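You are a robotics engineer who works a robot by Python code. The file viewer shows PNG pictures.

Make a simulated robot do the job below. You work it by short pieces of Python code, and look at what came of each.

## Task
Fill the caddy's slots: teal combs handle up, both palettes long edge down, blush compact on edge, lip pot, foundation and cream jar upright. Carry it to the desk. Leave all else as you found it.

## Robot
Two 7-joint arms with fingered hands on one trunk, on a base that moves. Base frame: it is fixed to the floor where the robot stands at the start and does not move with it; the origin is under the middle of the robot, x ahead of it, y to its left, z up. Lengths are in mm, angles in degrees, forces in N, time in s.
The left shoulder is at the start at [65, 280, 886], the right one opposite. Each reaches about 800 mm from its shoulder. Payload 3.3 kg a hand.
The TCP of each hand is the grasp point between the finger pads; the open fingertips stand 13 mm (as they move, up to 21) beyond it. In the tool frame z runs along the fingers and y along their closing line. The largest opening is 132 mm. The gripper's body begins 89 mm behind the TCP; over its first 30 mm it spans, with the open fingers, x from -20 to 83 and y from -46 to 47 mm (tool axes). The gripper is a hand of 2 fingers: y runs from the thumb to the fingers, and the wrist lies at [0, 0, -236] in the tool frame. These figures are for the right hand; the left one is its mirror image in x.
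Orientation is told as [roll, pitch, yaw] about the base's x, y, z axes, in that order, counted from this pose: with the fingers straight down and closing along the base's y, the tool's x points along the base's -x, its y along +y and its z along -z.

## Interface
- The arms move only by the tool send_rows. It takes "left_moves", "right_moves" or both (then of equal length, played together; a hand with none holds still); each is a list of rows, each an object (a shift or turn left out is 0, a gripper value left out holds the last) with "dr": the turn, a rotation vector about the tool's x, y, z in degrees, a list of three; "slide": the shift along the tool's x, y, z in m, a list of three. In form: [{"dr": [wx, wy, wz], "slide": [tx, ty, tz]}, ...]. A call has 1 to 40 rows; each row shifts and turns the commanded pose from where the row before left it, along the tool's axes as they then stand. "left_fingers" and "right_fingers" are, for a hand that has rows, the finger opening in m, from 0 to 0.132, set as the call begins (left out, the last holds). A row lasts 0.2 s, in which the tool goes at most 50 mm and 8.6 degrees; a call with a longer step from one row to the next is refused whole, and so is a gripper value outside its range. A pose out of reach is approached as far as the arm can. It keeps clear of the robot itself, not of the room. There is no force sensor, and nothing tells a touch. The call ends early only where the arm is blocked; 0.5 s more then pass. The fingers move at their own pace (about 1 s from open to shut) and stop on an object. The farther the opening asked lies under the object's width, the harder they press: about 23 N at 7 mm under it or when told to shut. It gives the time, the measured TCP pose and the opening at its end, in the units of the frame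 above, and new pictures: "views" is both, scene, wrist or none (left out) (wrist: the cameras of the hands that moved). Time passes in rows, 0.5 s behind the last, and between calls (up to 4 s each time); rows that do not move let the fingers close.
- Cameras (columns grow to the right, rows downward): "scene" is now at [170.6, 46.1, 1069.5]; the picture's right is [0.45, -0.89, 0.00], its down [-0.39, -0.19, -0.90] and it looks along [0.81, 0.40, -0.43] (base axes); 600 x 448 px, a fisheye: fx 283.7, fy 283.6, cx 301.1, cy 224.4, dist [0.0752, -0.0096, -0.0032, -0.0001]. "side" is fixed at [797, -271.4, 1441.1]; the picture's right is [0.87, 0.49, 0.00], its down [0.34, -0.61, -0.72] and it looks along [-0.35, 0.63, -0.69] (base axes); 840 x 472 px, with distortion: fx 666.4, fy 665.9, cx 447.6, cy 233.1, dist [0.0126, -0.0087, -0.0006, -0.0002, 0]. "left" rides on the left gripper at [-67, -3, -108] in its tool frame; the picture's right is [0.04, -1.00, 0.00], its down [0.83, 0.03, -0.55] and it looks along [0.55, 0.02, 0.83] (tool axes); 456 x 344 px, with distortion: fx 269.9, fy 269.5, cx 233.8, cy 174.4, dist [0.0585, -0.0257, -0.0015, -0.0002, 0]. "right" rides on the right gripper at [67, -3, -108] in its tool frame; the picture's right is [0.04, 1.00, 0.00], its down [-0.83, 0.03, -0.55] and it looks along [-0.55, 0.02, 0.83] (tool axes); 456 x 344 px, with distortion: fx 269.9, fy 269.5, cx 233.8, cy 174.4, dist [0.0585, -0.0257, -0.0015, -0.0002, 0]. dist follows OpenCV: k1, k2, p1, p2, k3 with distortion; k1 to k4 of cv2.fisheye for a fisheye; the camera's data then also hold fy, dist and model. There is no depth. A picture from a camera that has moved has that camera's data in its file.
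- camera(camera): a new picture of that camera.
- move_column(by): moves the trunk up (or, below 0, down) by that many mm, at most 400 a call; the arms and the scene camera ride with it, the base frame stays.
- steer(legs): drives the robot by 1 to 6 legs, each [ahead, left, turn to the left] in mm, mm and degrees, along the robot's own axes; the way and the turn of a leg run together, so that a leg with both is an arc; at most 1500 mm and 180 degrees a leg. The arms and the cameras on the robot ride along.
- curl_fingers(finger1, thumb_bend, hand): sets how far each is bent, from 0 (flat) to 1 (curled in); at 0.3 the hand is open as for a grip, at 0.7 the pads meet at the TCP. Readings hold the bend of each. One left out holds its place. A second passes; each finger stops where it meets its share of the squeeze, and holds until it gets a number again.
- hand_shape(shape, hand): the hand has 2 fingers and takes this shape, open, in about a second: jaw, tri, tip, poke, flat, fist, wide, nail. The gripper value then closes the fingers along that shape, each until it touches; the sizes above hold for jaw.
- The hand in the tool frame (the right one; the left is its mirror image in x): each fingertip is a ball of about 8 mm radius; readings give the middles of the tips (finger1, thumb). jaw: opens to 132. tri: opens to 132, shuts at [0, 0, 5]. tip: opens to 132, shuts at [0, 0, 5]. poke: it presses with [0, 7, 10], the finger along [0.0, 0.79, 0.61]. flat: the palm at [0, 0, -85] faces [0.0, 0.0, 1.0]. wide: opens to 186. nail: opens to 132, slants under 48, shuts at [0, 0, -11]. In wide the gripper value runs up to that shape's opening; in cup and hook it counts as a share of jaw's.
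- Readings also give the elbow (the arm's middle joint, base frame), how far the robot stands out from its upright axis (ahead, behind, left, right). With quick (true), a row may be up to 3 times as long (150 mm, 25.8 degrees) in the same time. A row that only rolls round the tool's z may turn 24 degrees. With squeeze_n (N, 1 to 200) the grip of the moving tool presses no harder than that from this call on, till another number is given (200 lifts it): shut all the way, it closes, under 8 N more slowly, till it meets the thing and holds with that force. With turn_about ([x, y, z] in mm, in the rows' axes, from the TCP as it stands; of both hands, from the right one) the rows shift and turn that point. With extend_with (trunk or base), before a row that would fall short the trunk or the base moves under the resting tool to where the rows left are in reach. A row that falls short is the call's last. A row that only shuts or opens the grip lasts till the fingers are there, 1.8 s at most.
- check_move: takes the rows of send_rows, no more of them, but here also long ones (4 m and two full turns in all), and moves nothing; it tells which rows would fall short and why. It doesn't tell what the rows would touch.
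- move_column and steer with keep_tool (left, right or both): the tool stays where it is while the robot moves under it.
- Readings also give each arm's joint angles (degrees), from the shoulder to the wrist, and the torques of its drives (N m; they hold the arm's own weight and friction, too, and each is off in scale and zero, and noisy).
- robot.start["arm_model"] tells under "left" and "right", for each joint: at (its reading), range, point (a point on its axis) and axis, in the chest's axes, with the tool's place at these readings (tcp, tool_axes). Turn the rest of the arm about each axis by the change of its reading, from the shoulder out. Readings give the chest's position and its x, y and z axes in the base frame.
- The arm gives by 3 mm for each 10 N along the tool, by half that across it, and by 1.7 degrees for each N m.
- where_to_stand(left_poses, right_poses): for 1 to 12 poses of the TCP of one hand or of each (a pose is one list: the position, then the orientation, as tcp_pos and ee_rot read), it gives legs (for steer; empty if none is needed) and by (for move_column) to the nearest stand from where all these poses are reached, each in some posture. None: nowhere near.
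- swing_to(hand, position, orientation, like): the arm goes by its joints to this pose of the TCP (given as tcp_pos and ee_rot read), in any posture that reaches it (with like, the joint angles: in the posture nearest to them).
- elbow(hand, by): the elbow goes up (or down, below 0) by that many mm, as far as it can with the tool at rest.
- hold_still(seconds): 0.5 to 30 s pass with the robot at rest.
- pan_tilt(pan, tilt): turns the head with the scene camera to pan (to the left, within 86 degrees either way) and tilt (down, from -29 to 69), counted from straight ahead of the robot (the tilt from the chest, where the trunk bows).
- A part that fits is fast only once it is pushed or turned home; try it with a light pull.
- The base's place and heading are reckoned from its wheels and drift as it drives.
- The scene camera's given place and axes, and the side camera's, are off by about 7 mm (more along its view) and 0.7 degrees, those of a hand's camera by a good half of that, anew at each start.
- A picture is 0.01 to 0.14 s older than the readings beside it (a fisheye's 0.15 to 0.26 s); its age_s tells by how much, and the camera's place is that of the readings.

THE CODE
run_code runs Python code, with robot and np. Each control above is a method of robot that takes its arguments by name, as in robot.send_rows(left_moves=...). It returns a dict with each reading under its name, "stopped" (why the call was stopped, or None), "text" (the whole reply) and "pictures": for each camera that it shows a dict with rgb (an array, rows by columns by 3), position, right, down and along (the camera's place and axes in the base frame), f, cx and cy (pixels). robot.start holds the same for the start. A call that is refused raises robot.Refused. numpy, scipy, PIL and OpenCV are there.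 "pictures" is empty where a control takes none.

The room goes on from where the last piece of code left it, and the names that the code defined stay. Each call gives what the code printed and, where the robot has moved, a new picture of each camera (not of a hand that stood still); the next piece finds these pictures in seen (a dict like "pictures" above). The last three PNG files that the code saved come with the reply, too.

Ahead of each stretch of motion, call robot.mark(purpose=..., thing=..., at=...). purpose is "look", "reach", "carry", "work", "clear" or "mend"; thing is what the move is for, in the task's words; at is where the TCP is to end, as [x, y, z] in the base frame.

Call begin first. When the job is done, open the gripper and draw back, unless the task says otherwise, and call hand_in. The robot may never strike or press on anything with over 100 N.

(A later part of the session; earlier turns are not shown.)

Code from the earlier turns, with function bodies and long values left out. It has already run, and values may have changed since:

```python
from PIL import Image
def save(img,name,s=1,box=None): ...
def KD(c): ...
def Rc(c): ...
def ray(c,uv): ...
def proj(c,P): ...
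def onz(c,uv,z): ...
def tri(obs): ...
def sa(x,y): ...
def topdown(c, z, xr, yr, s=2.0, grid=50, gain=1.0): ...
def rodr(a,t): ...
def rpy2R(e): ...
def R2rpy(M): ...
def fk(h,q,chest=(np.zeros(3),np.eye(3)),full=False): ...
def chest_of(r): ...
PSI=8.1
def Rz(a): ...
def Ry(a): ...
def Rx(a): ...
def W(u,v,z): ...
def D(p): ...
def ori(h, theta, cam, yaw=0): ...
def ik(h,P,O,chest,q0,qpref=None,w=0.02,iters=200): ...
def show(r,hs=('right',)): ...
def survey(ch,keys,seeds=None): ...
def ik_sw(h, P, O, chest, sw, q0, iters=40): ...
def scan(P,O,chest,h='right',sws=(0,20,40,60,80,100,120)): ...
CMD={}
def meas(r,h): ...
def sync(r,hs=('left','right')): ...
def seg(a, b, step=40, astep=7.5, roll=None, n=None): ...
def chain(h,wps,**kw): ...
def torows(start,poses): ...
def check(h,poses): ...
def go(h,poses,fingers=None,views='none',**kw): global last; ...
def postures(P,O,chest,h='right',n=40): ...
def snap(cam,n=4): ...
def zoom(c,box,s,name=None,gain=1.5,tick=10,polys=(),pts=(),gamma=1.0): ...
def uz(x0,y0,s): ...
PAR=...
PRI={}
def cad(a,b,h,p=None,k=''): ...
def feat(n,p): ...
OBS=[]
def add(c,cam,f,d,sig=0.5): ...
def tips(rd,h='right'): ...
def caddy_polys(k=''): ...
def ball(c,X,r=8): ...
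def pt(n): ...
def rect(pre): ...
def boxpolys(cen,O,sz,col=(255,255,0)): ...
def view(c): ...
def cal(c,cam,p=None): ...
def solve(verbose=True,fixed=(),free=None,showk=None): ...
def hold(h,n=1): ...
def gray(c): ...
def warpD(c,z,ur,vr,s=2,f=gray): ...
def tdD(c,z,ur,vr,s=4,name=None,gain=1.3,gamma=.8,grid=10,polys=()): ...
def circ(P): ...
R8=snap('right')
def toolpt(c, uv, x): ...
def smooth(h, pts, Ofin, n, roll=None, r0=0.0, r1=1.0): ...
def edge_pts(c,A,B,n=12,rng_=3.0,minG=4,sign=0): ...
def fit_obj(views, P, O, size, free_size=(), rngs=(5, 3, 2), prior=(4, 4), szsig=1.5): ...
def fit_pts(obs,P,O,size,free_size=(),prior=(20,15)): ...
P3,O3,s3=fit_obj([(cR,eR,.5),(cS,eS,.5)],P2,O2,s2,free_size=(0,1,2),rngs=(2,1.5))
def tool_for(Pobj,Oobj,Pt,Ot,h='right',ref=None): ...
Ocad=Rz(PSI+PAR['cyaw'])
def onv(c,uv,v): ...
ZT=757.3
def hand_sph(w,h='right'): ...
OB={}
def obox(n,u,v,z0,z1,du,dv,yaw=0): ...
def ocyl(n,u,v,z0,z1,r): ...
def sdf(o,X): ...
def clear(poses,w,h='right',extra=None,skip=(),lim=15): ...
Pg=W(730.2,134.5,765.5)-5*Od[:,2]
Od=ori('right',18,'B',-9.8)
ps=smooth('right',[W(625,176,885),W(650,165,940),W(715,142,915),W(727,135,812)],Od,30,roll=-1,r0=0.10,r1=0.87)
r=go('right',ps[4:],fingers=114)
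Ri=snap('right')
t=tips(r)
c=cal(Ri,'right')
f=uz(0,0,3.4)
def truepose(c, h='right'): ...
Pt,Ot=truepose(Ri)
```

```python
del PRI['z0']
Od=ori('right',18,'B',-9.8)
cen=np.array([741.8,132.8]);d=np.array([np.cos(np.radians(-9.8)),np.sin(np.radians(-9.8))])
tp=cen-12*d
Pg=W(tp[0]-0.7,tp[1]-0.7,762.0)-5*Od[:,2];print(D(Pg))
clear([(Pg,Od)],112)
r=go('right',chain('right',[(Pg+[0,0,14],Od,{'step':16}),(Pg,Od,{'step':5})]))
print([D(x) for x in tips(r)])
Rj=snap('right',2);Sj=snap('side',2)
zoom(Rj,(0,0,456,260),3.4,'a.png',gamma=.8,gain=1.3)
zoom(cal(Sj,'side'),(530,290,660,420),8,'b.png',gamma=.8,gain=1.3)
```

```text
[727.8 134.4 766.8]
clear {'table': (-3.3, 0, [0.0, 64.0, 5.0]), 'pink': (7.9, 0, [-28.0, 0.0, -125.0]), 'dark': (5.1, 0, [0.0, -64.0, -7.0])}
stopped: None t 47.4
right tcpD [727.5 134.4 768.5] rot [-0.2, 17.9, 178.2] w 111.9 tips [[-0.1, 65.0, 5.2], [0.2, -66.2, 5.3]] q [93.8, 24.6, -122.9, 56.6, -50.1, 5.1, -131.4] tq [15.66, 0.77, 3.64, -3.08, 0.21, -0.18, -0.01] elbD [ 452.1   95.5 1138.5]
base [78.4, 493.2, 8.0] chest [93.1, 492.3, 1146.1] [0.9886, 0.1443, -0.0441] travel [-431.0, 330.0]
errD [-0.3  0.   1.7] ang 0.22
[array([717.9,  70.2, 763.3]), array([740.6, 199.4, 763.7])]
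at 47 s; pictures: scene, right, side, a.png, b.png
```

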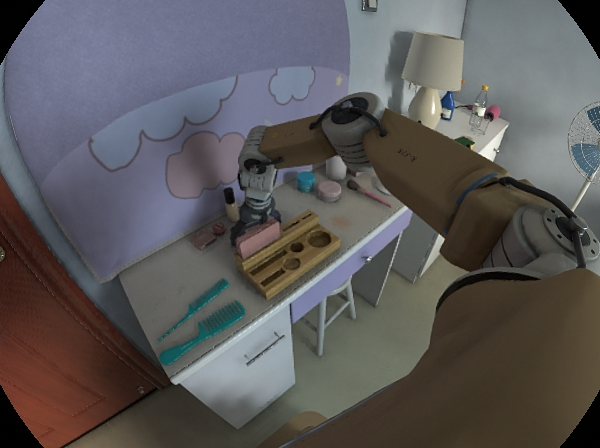

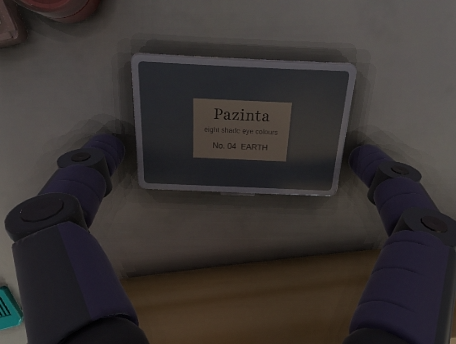

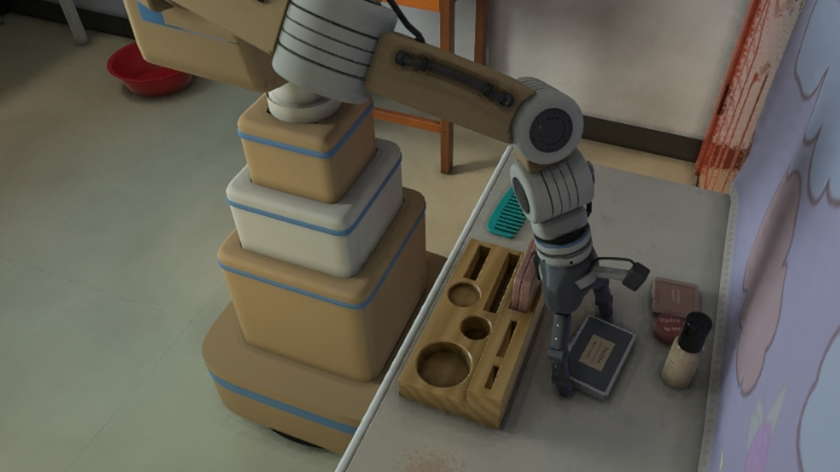

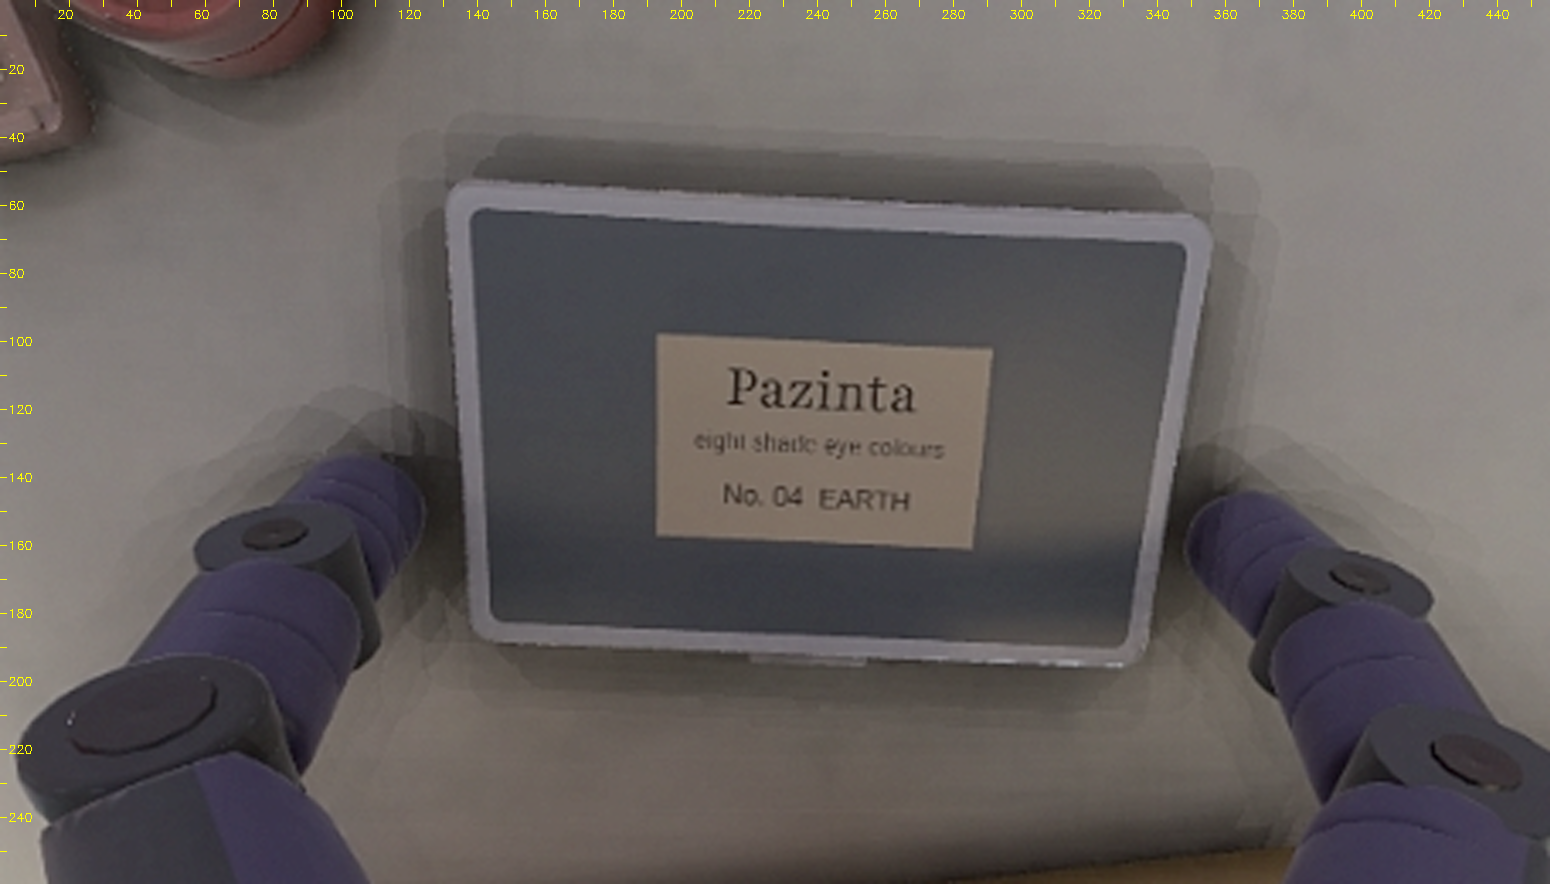

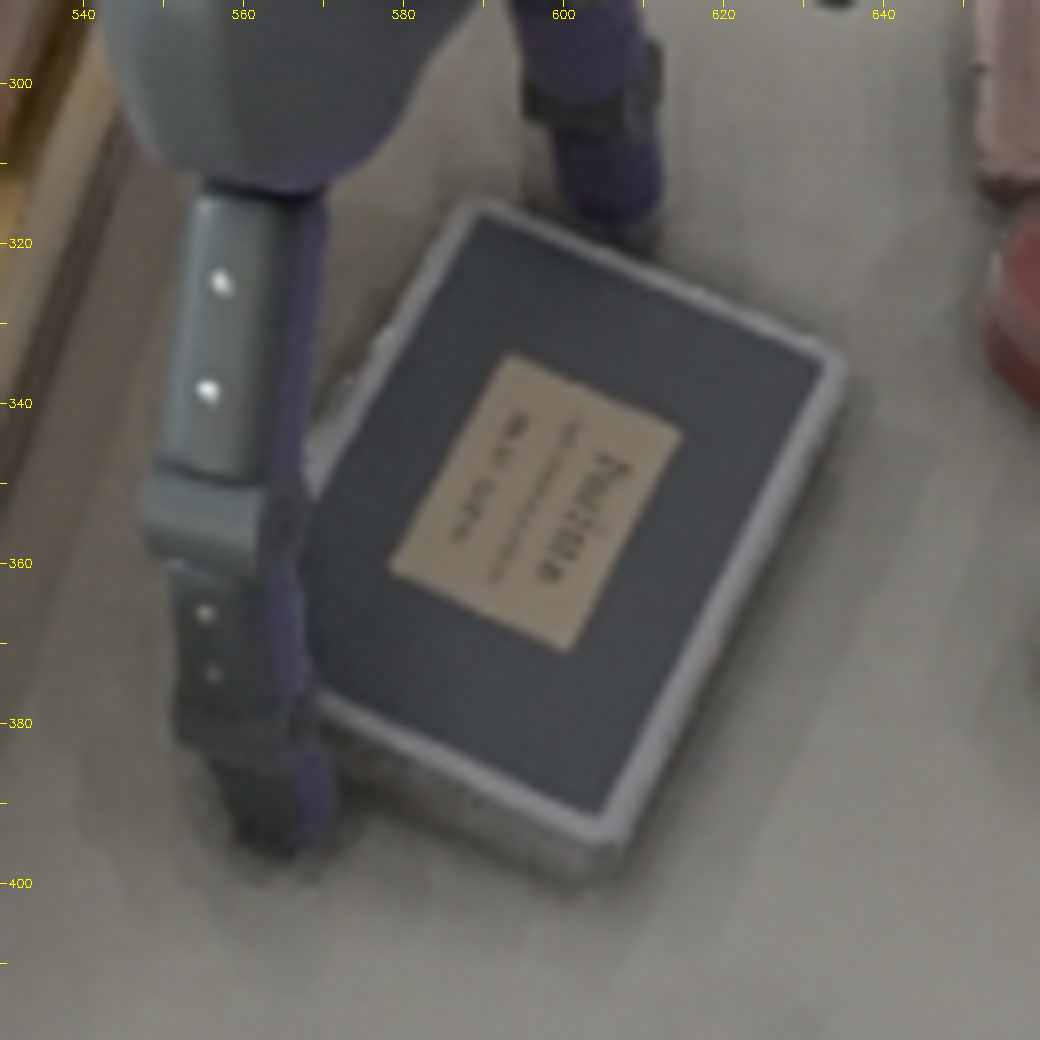

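```python
view(Rj);f=uz(0,0,3.4)
add(Rj,'right',f,{'p.Lbl.zd':(656,333),'p.Lbr.zd':(994,349),'p.Lfr.zd':(973,549),'p.Lfl.zd':(656,535),'p.Ibl.zd':(468,207),'p.Ibr.zd':(1190,243),'p.Ifr.zd':(1128,649),'p.Ifl.zd':(489,621)},0.5)
solve(verbose=False);print({k:round(PAR[k],1) for k in('z0','zd','zp','zt','right0','right1','right2','LEN','h1','h2')},D(truepose(Rj)[0]))
Pg2=Pg+W(0,-1,-2.2)
r=go('right',chain('right',[(Pg2,Od)]))
print([D(x) for x in tips(r)]);Rk=snap('right',2)
zoom(Rk,(0,0,456,260),3.4,'a.png',gamma=.8,gain=1.3)
```

```text
rms 0.66
{'z0': np.float64(758.5), 'zd': np.float64(767.5), 'zp': np.float64(773.7), 'zt': np.float64(756.3), 'right0': np.float64(-2.6), 'right1': np.float64(3.4), 'right2': np.float64(-5.6), 'LEN': np.float64(243.0), 'h1': np.float64(30.4), 'h2': np.float64(57.8)} [727.8 134.1 768.3]
stopped: None t 48.1
right tcpD [728.8 135.3 768. ] rot [0.0, 18.0, 178.4] w 113.3 tips [[-0.1, 65.0, 5.2], [0.2, -66.2, 5.3]] q [93.5, 24.2, -123.1, 55.8, -50.1, 5.3, -131.6] tq [14.3, 1.19, 2.81, -2.96, -0.08, -0.12, 0.03] elbD [ 452.8   98.8 1135.7]
base [78.4, 493.2, 8.0] chest [92.5, 493.4, 1146.5] [0.9886, 0.1443, -0.0434] travel [-431.0, 330.0]
errD [1.1 1.9 3.4] ang 0.1
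[array([719.4,  70.9, 763. ]), array([741.8, 200.2, 763. ])]
at 48 s; pictures: scene, side, a.png
```

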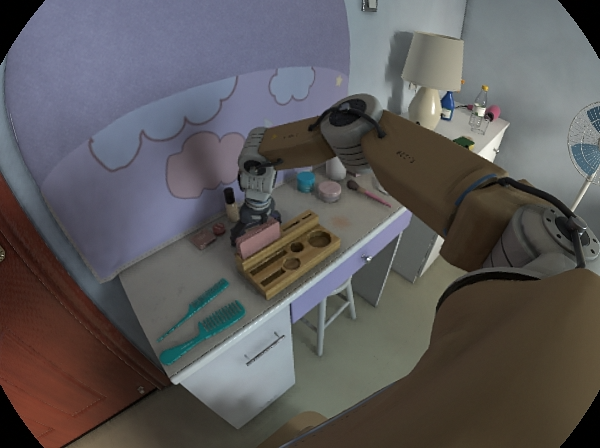

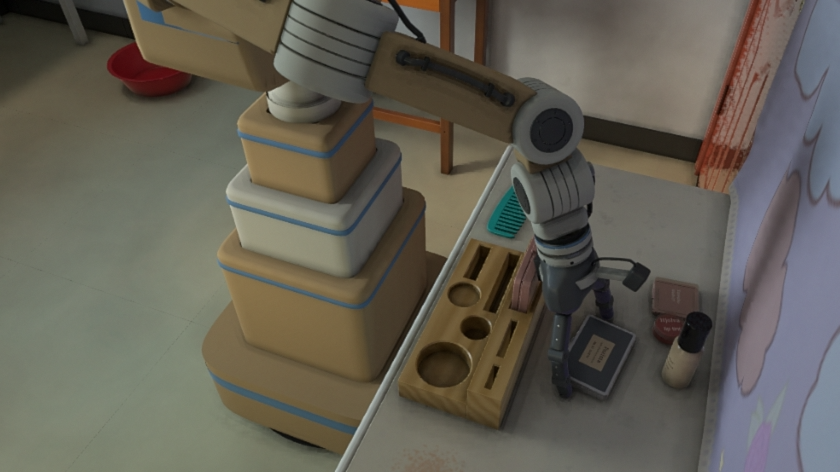

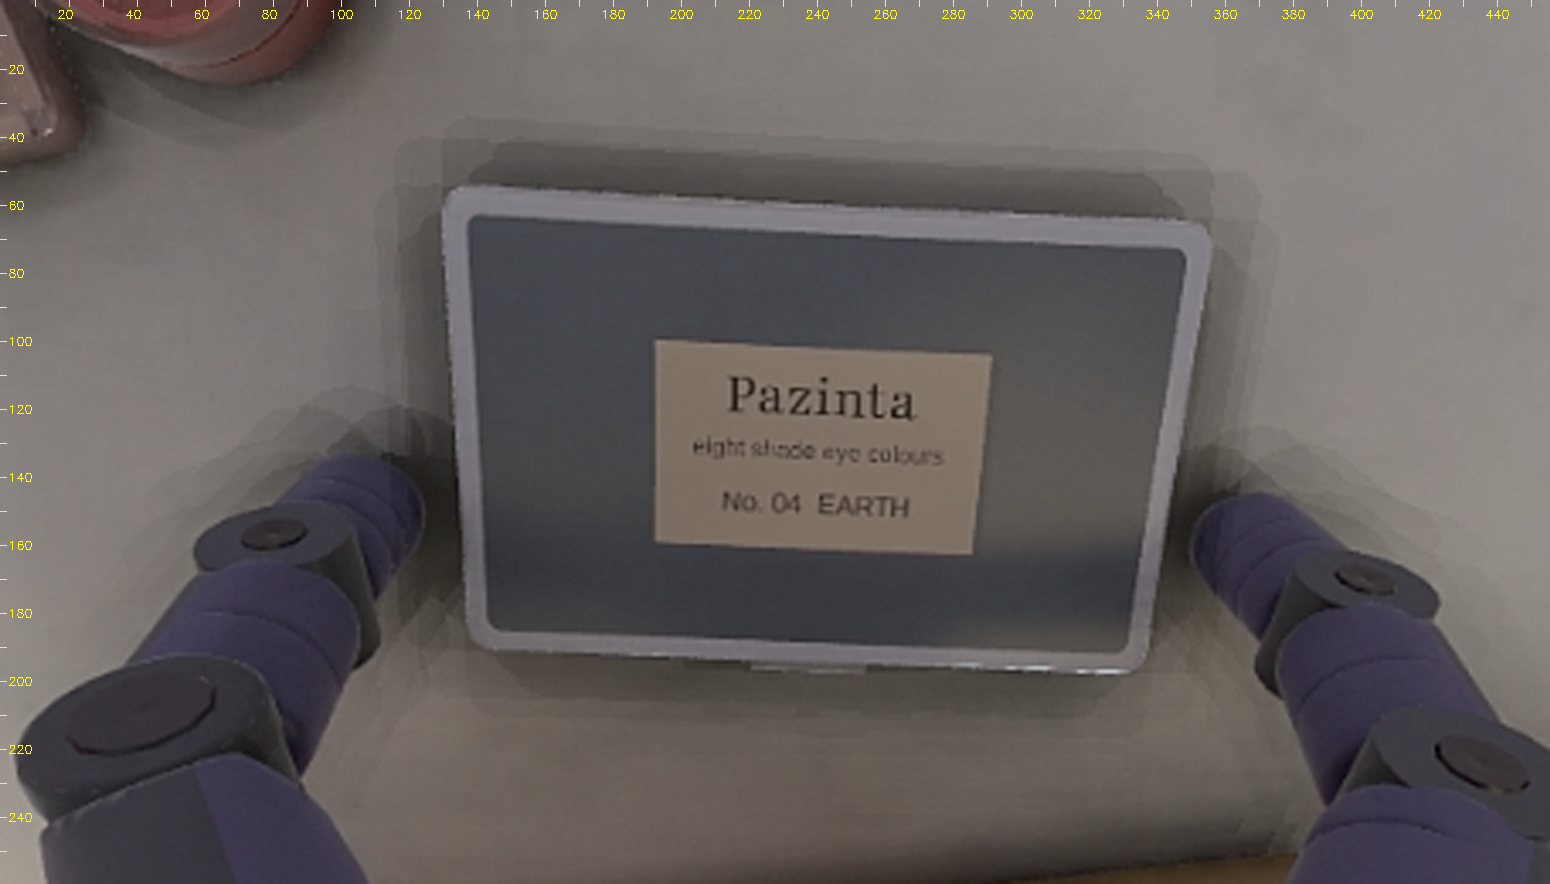

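```python
ZT=755.0
Pg3=Pg2+W(0,0.3,1.5)
r=go('right',chain('right',[(Pg3,Od)])+[(Pg3,Od)]*3,fingers=92)
print([D(x) for x in tips(r)]);Rl=snap('right',1)
robot.mark(purpose='carry',thing='dark palette',at=W(602,182,808).round().tolist())
r=go('right',chain('right',[(Pg3+[0,0,18],Od,{'step':4.5})]))
Rm=snap('right',1);Sm=snap('side',2)
a=zoom(Rl,(0,0,456,240),3,gamma=.8,gain=1.3);b=zoom(Rm,(0,0,456,240),3,gamma=.8,gain=1.3);Image.fromarray(np.vstack([a,b])).save('a.png')
zoom(cal(Sm,'side'),(530,290,660,420),8,'b.png',gamma=.8,gain=1.3)
```

```text
stopped: None t 49.1
right tcpD [728.1 134.9 769.2] rot [0.2, 18.1, 178.3] w 100.7 tips [[-0.8, 56.7, 6.9], [-0.1, -55.1, 6.0]] q [93.8, 24.2, -123.1, 55.9, -50.3, 5.2, -131.5] tq [12.67, 0.81, 3.49, -1.56, 0.35, 0.4, -0.03] elbD [ 455.2   99.  1136.6]
base [78.4, 493.2, 8.0] chest [92.4, 493.3, 1146.5] [0.9886, 0.1443, -0.0433] travel [-431.0, 330.0]
errD [0.3 1.2 3.1] ang 0.22
[array([719.7,  78.7, 762.6]), array([739.2, 188.8, 763.3])]
stopped: None t 50.2
right tcpD [728.  136.1 784.1] rot [-0.3, 17.9, 178.2] w 99.5 tips [[0.4, 55.8, 5.7], [-0.4, -56.0, 6.2]] q [96.1, 25.6, -122.5, 58.8, -51.9, 5.2, -131.0] tq [17.46, 0.58, 4.24, -3.2, 0.25, -0.21, -0.07] elbD [ 452.2   92.  1147.3]
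base [78.4, 493.2, 8.0] chest [93.3, 492.3, 1146.4] [0.9885, 0.1443, -0.0442] travel [-431.0, 330.0]
errD [0.3 2.4 0. ] ang 0.3
at 50 s; pictures: scene, right, side, a.png, b.png
```

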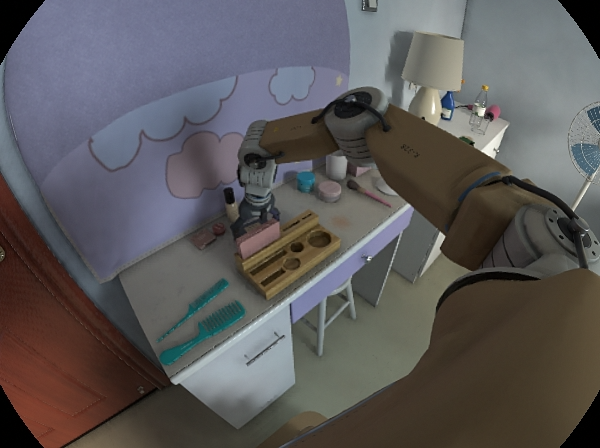

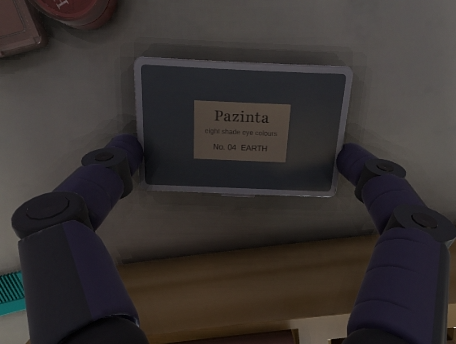

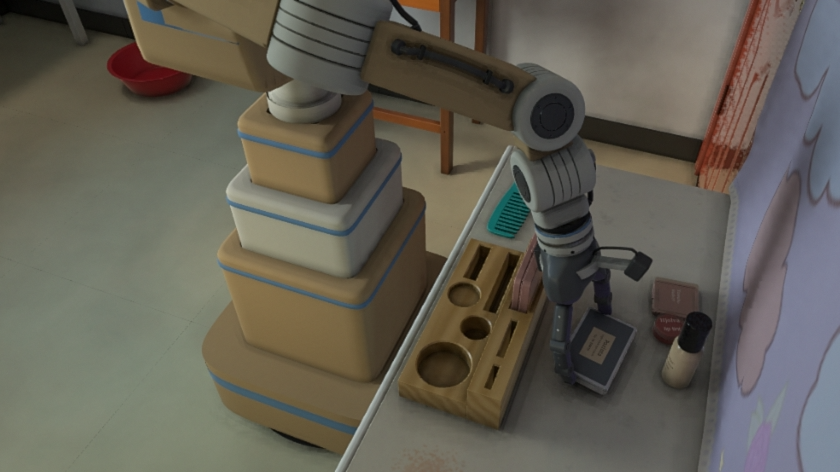

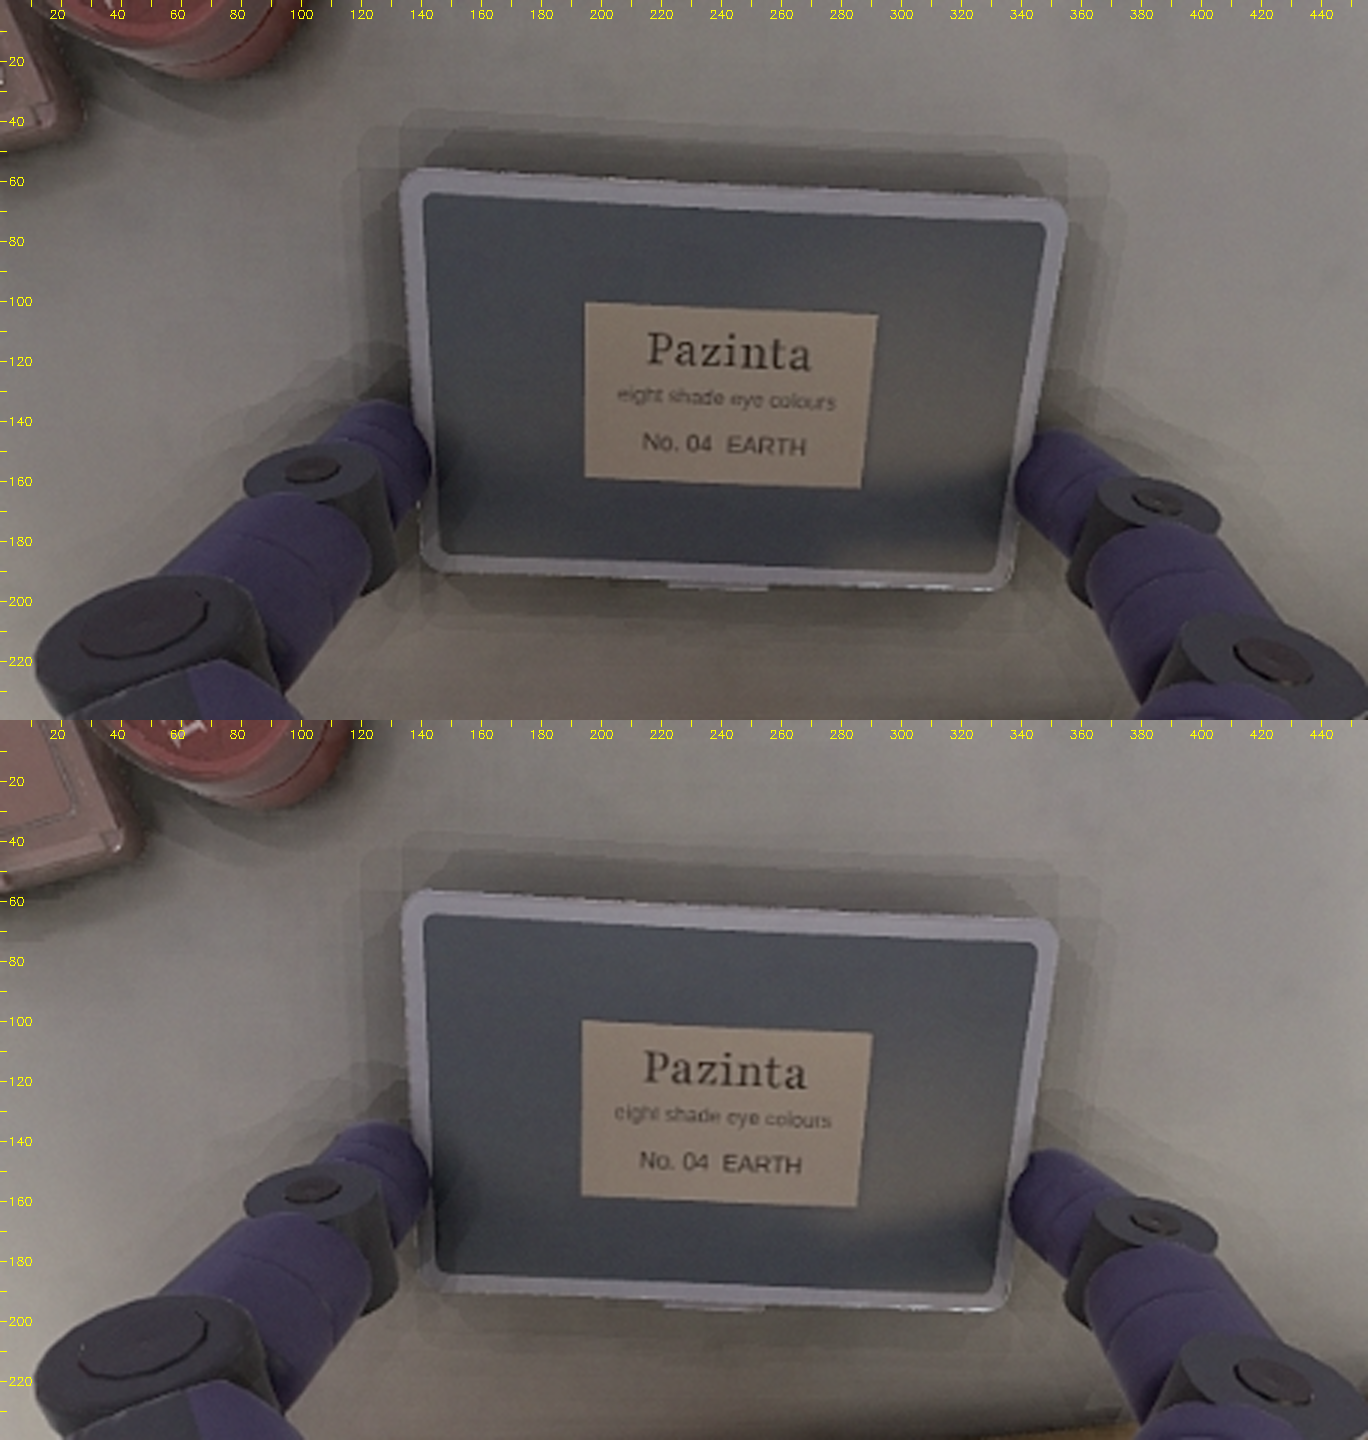

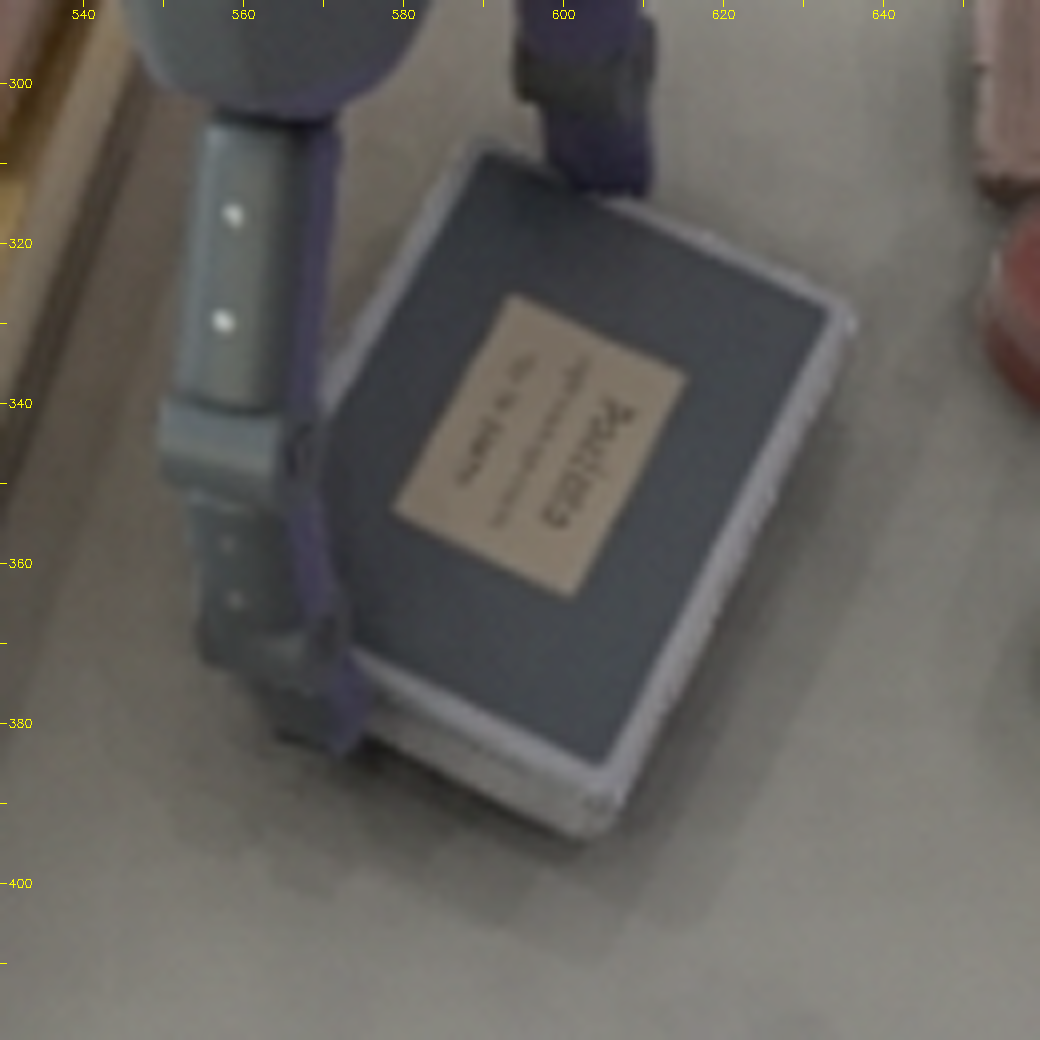

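```python
obox('table',700,95,730,ZT,360,870);OB.pop('dark')
def box_sph(Pobj,Oobj,size,h='right',r=4):
    Pc,Oc=CMD[h];o=[]
    for a in(-1,1):
        for b in np.linspace(-1,1,5):
            for c_ in np.linspace(-1,1,5):
                X=Pobj+Oobj@((np.array(size)/2-r)*[a,b,c_]);o.append((*(Oc.T@(X-Pc)),r))
    return np.array(o)
ex=box_sph(W(741.8,132.8,777),Rz(PSI-9.8)@Ry(-90),(12.5,101,64))
sl=D(cad(PAR['dk_a'],PAR['dk_b'],PAR['h1']));print(sl)
Oh=ori('right',71,'A',0.3)
ps=smooth('right',[W(730,136,850),W(700,150,935),W(620,176,930),W(sl[0]-8,sl[1],850)],Oh,32,roll=1,r0=0.12,r1=0.92)
clear(ps,99,extra=ex,lim=25)
fin=seg(ps[-1],(W(sl[0]-7,sl[1],806),Oh));clear(fin,99)
check('right',ps+fin);
```

```text
[606.4 182.2 788.9]
max step 14.20443494648271 max turn 7.20048748113111
clear {'cad1': (13.8, 31, [37.0, 45.0, 22.0]), 'cad2': (12.8, 31, [37.0, -48.0, 22.0]), 'pink': (6.6, 19, [37.0, 45.0, 22.0])}
clear {'cad1': (6.4, 1, [0.0, -58.0, 5.0]), 'cad2': (11.6, 1, [0.0, -58.0, 5.0])}
34 right hand would fall short: row 26, 27, 28, 29 (row 26: the arm can't take that pose from this posture; short by 6.0 mm and 5.0 degrees; another posture of the arm reaches the last pose; with extend_with the robot looks for a place from which the rows are in reach)
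right fingertips at the last pose, as now bent (base frame): [[566.0, 321.0, 805.0], [582.0, 211.0, 804.0]]
at 50 s; pictures: scene, side
```

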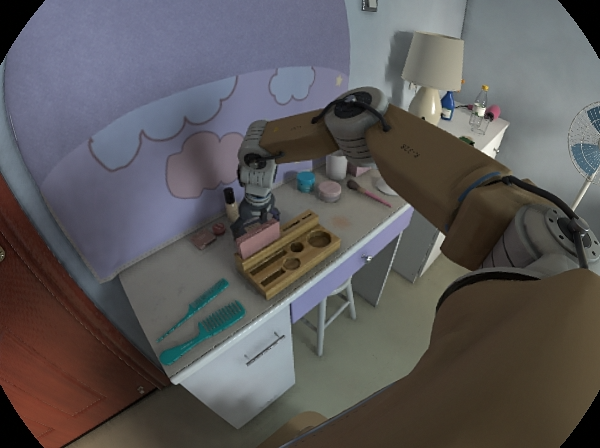

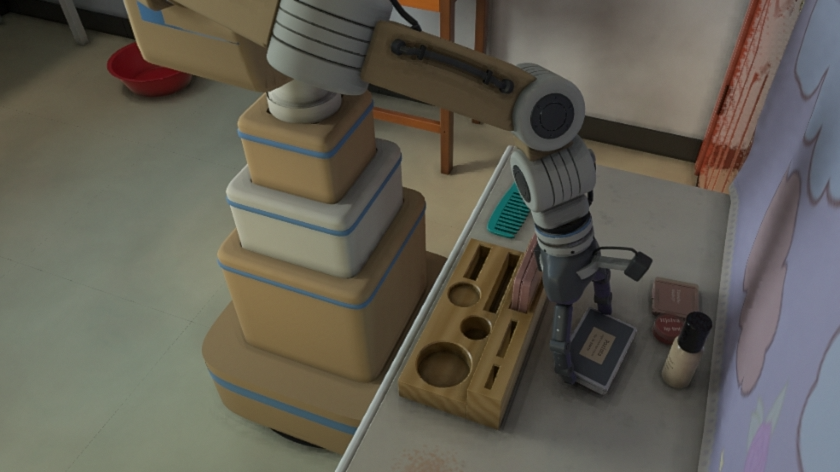

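```python
for wp,n,a,b in(([W(732,136,850),W(715,140,935),W(625,165,932),W(sl[0]-8,sl[1],850)],36,0.10,0.72),
              ([W(732,130,850),W(705,90,925),W(605,110,915),W(sl[0]-8,sl[1],850)],34,0.10,0.80),
              ([W(732,136,850),W(715,120,938),W(615,140,930),W(sl[0]-8,sl[1],850)],34,0.10,0.78)):
    ps=smooth('right',wp,Oh,n,roll=1,r0=a,r1=b)
    clear(ps,99,extra=ex,lim=25)
    check('right',ps+seg(ps[-1],(W(sl[0]-7,sl[1],806),Oh),n=2))
```

```text
max step 12.763485433434852 max turn 8.100434988036822
clear {'cad1': (13.8, 35, [37.0, 45.0, 22.0]), 'cad2': (12.8, 34, [37.0, -48.0, 22.0]), 'pink': (7.6, 21, [38.0, 45.0, 18.0])}
38 every row is in reach
right fingertips at the last pose, as now bent (base frame): [[566.0, 321.0, 805.0], [582.0, 210.0, 805.0]]
max step 14.648102615444525 max turn 7.74046054222014
clear {'cad1': (13.8, 33, [37.0, 45.0, 22.0]), 'cad2': (12.8, 33, [37.0, -48.0, 22.0]), 'pink': (6.3, 20, [24.0, 45.0, 18.0])}
36 every row is in reach
right fingertips at the last pose, as now bent (base frame): [[566.0, 321.0, 805.0], [582.0, 210.0, 805.0]]
max step 14.22160762530743 max turn 7.920448548406874
clear {'cad1': (13.8, 33, [37.0, 45.0, 22.0]), 'cad2': (12.8, 33, [37.0, -48.0, 22.0]), 'pink': (5.6, 20, [37.0, 45.0, 22.0])}
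36 every row is in reach
right fingertips at the last pose, as now bent (base frame): [[566.0, 321.0, 805.0], [582.0, 210.0, 805.0]]
at 50 s; pictures: scene, side
```

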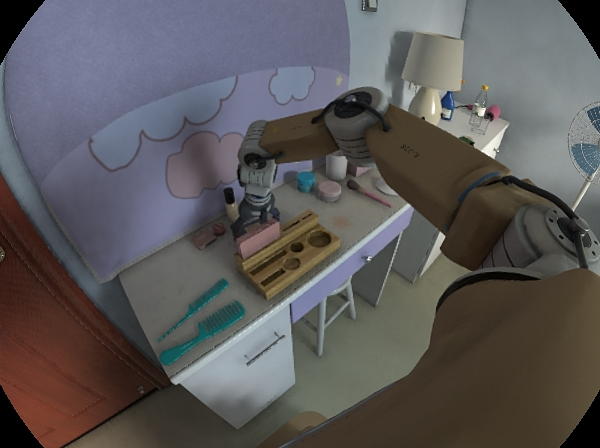

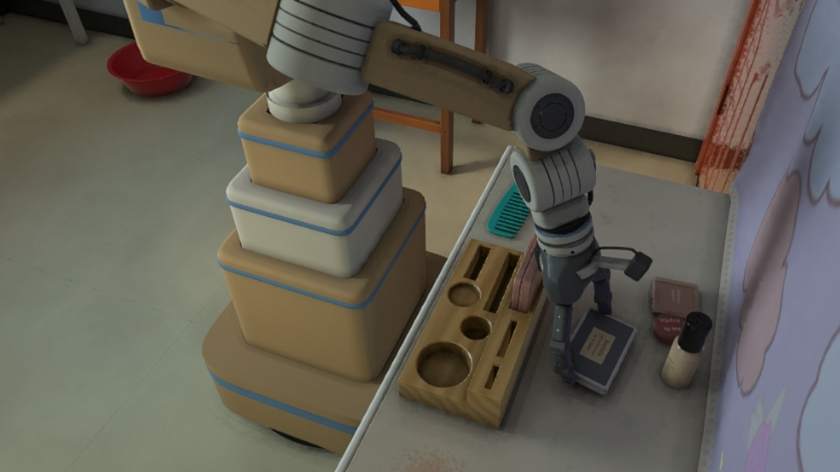

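```python
ps=smooth('right',[W(732,136,860),W(715,140,952),W(615,165,945),W(sl[0]-8,sl[1],848)],Oh,36,roll=1,r0=0.09,r1=0.71)
clear(ps,99,extra=ex,lim=25)
rr=check('right',ps+seg(ps[-1],(W(sl[0]-7,sl[1],806),Oh),n=2))
if 'every row' in rr['text']:
    r=go('right',ps)
    Rn=snap('right');Sn=snap('side')
    zoom(cal(Rn,'right'),(0,0,456,260),3.4,'a.png',gamma=.8,gain=1.3)
    zoom(cal(Sn,'side'),(440,190,580,350),8,'b.png',gamma=.8,gain=1.3)
```

```text
max step 14.670435547079107 max turn 8.100434988036827
clear {'cad1': (11.8, 35, [37.0, 45.0, 22.0]), 'cad2': (12.8, 35, [24.0, -48.0, 18.0]), 'pink': (18.4, 30, [37.0, -48.0, 22.0])}
38 every row is in reach
right fingertips at the last pose, as now bent (base frame): [[566.0, 321.0, 805.0], [582.0, 211.0, 804.0]]
stopped: None t 57.9
right tcpD [599.6 181.6 847.5] rot [0.4, -70.7, 7.9] w 97.6 tips [[0.5, 54.8, 6.4], [-0.4, -56.2, 4.0]] q [24.5, 52.5, -81.5, 126.4, 67.9, -44.3, -66.6] tq [7.19, 5.64, 4.01, 2.33, 0.41, 0.57, -0.04] elbD [260.1 -20.  965.1]
base [78.4, 493.2, 8.0] chest [91.2, 491.3, 1148.8] [0.9886, 0.1443, -0.042] travel [-431.0, 330.0]
errD [ 1.2 -0.5 -0.5] ang 0.35
at 58 s; pictures: scene, right, side, a.png, b.png
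```

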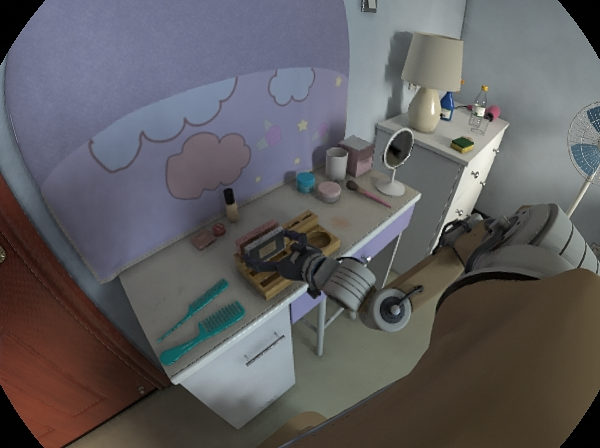

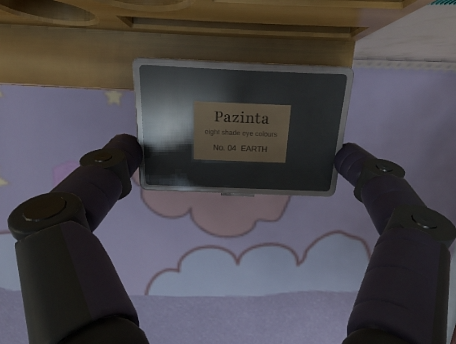

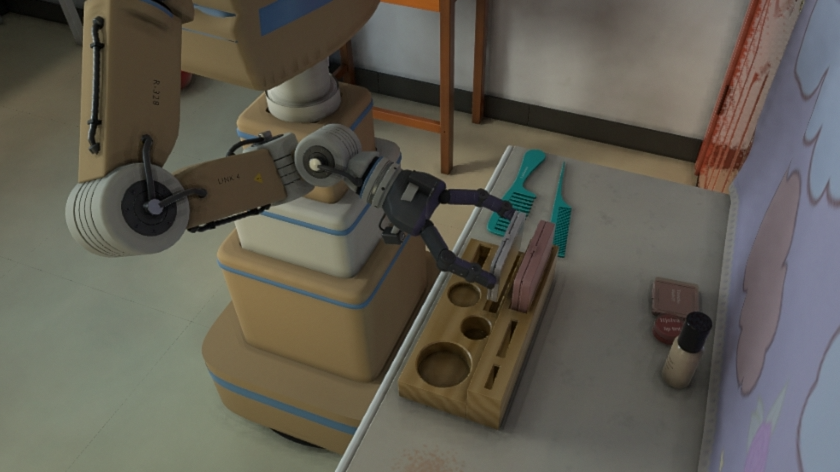

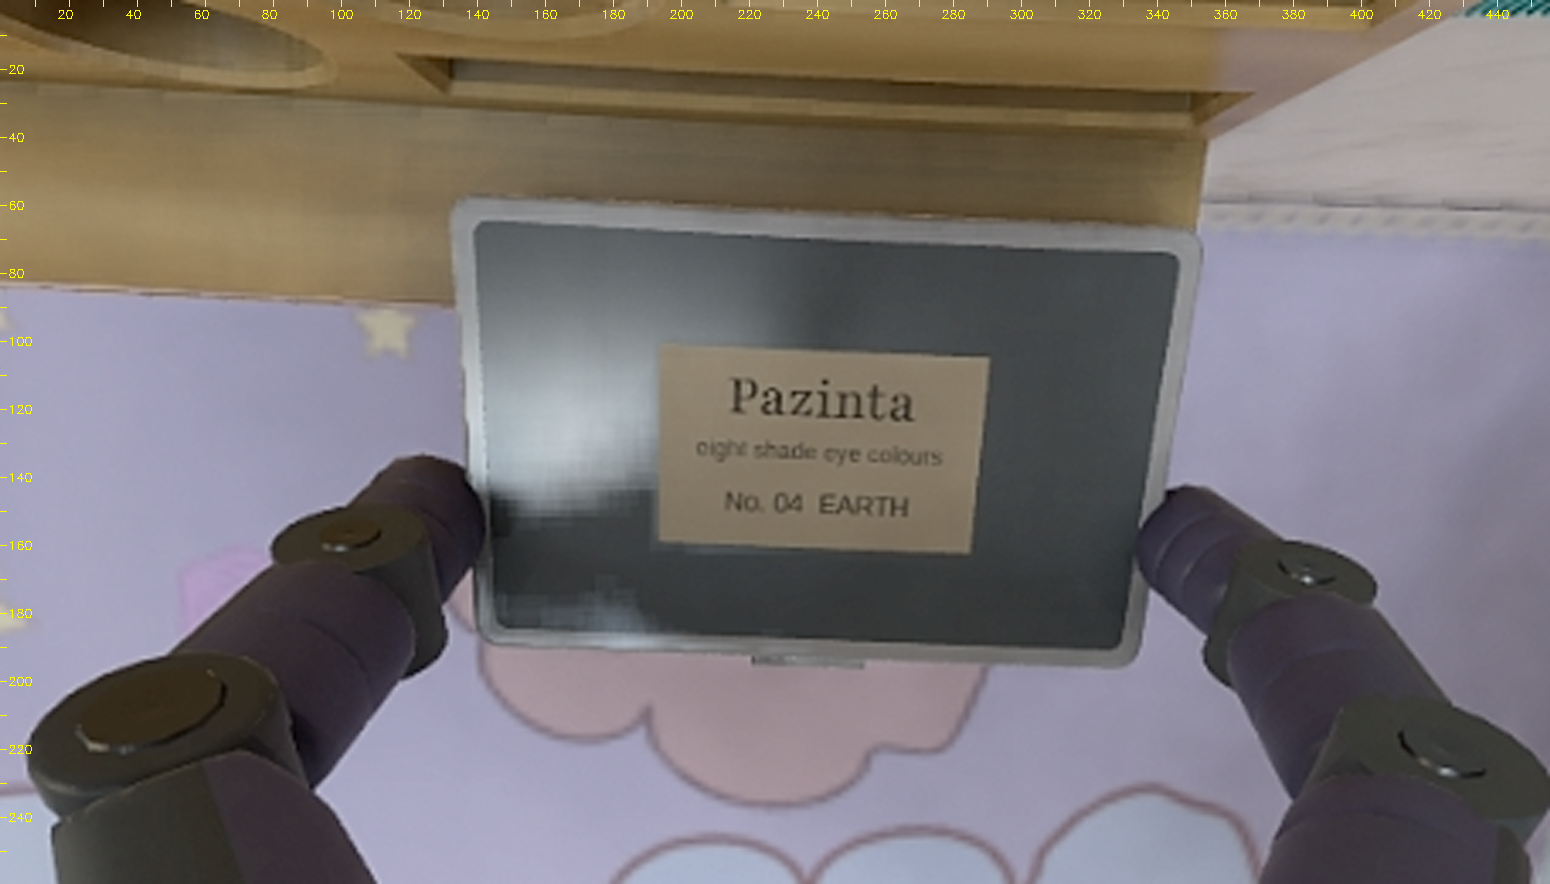

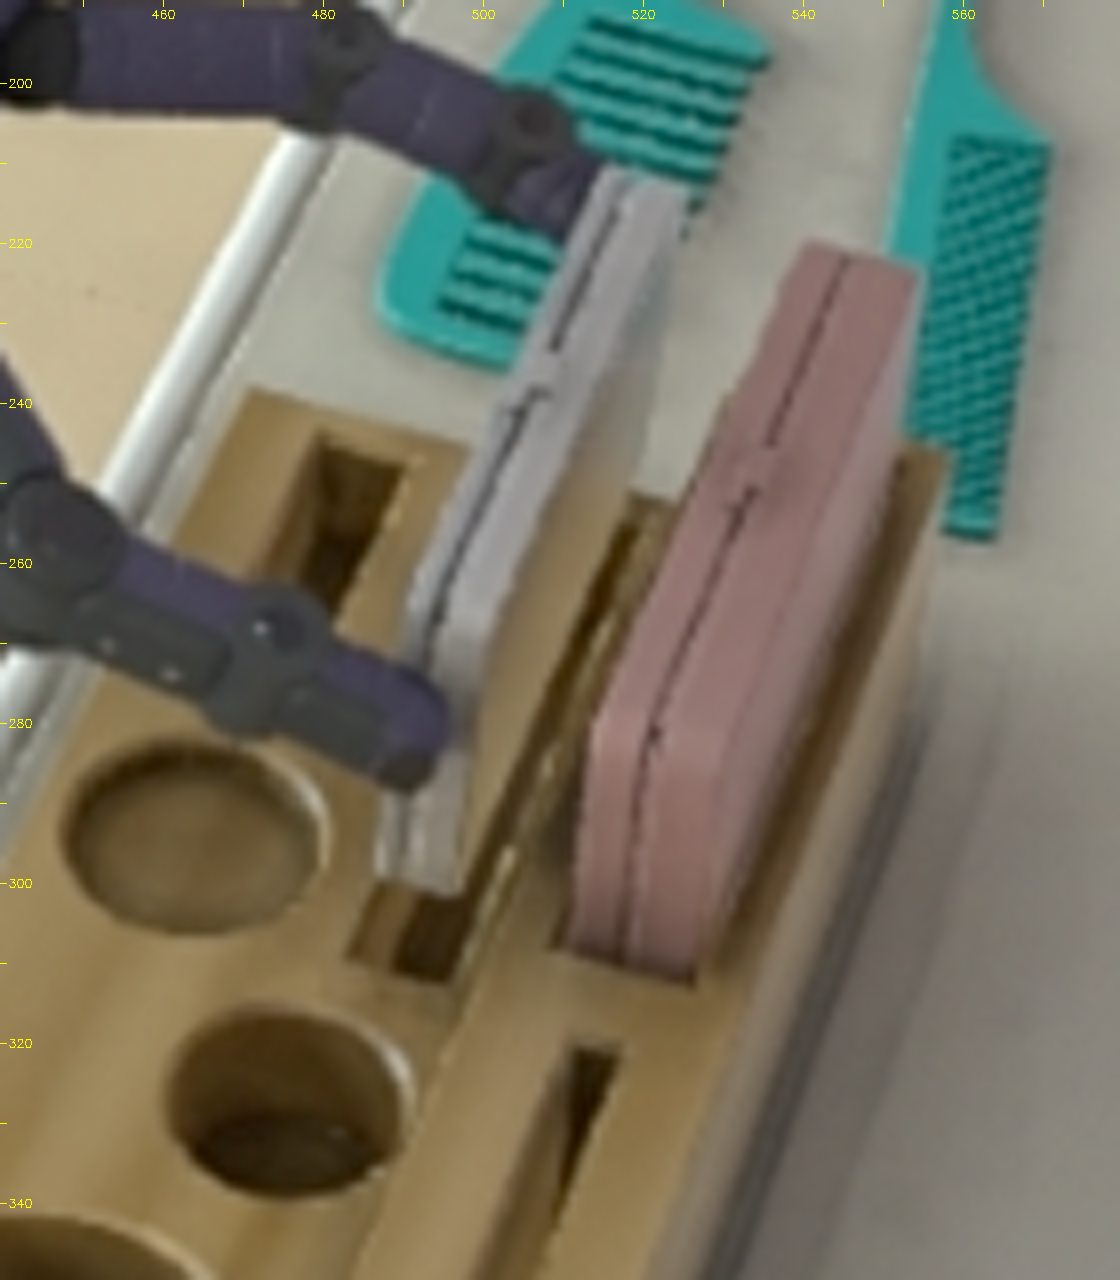

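```python
view(Rn);f=uz(0,0,3.4);g=uz(440,190,8)
add(Rn,'right',f,{'dk.fr':(391,52),'dk.fl':(1259,94),'c.sl1':(1209,138)},0.7)
solve(verbose=False);print({k:round(PAR[k],1) for k in('z0','zd','right0','right1','right2','LEN','h1','h2','dk_l','dk_w','cyaw')},D(truepose(Rn)[0]));rect('I');rect('L')
sl=D(cad(PAR['dk_a'],PAR['dk_b'],PAR['h1']));print('slot',sl)
cR=cal(Rn,'right');cS=cal(Sn,'side');sz=np.array([12.7,101,63.6]);a_,b_=94.5/101,56.5/63.6
oR=[(cR,(-1,-a_,-b_),f(472,220),.6),(cR,(-1,a_,-b_),f(1182,253),.6),(cR,(-1,a_,b_),f(1122,650),.6),(cR,(-1,-a_,b_),f(495,627),.6)]
oS=[(cS,(-1,-.98,-.97),g(378,880),.7),(cS,(1,-.98,-.97),g(455,895),.7),(cS,(-1,.98,.97),g(606,168),.7),(cS,(1,.98,.97),g(688,184),.7)]
P1,O1,s1=fit_pts(oR,W(606,182,834),Rz(PSI),sz)
P2,O2,s2=fit_pts(oR+oS,W(606,182,834),Rz(PSI),sz,(0,))
zoom(cS,(470,200,550,330),9,'b.png',gamma=.8,gain=1.3,polys=boxpolys(P2,O2,s2)+caddy_polys()[3:4])
zoom(cR,(0,0,456,210),3.4,'a.png',gamma=.8,gain=1.3,polys=boxpolys(P2,O2,s2)+caddy_polys())
```

```text
rms 0.66
{'z0': np.float64(758.4), 'zd': np.float64(767.3), 'right0': np.float64(-2.4), 'right1': np.float64(3.3), 'right2': np.float64(-5.5), 'LEN': np.float64(243.0), 'h1': np.float64(30.2), 'h2': np.float64(57.7), 'dk_l': np.float64(107.4), 'dk_w': np.float64(17.8), 'cyaw': np.float64(0.3)} [599.8 182.3 847.8]
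I centre [741.5 132.7] len 94.8 dep 56.5 yaw -9.9 -9.8
L centre [741.3 132.9] len 46.1 dep 28.1 yaw -10.0 -9.8
slot [606.3 182.2 788.6]
pts centre [607.5 183.3 835. ] tilt [0.1 1.3 0.1] size [ 12.7 101.   63.6] res [[0.1, -0.0], [0.1, -0.2], [-0.2, 0.1], [-0.0, 0.1]]
pts centre [607.6 183.3 835. ] tilt [ 0.1  1.3 -0. ] size [ 12.7 101.   63.6] res [[0.2, -0.0], [0.0, -0.1], [-0.3, -0.0], [0.0, 0.1], [-0.2, -0.8], [0.2, 0.4], [0.0, -0.3], [-0.4, 0.4]]
at 58 s; pictures: b.png, a.png
```

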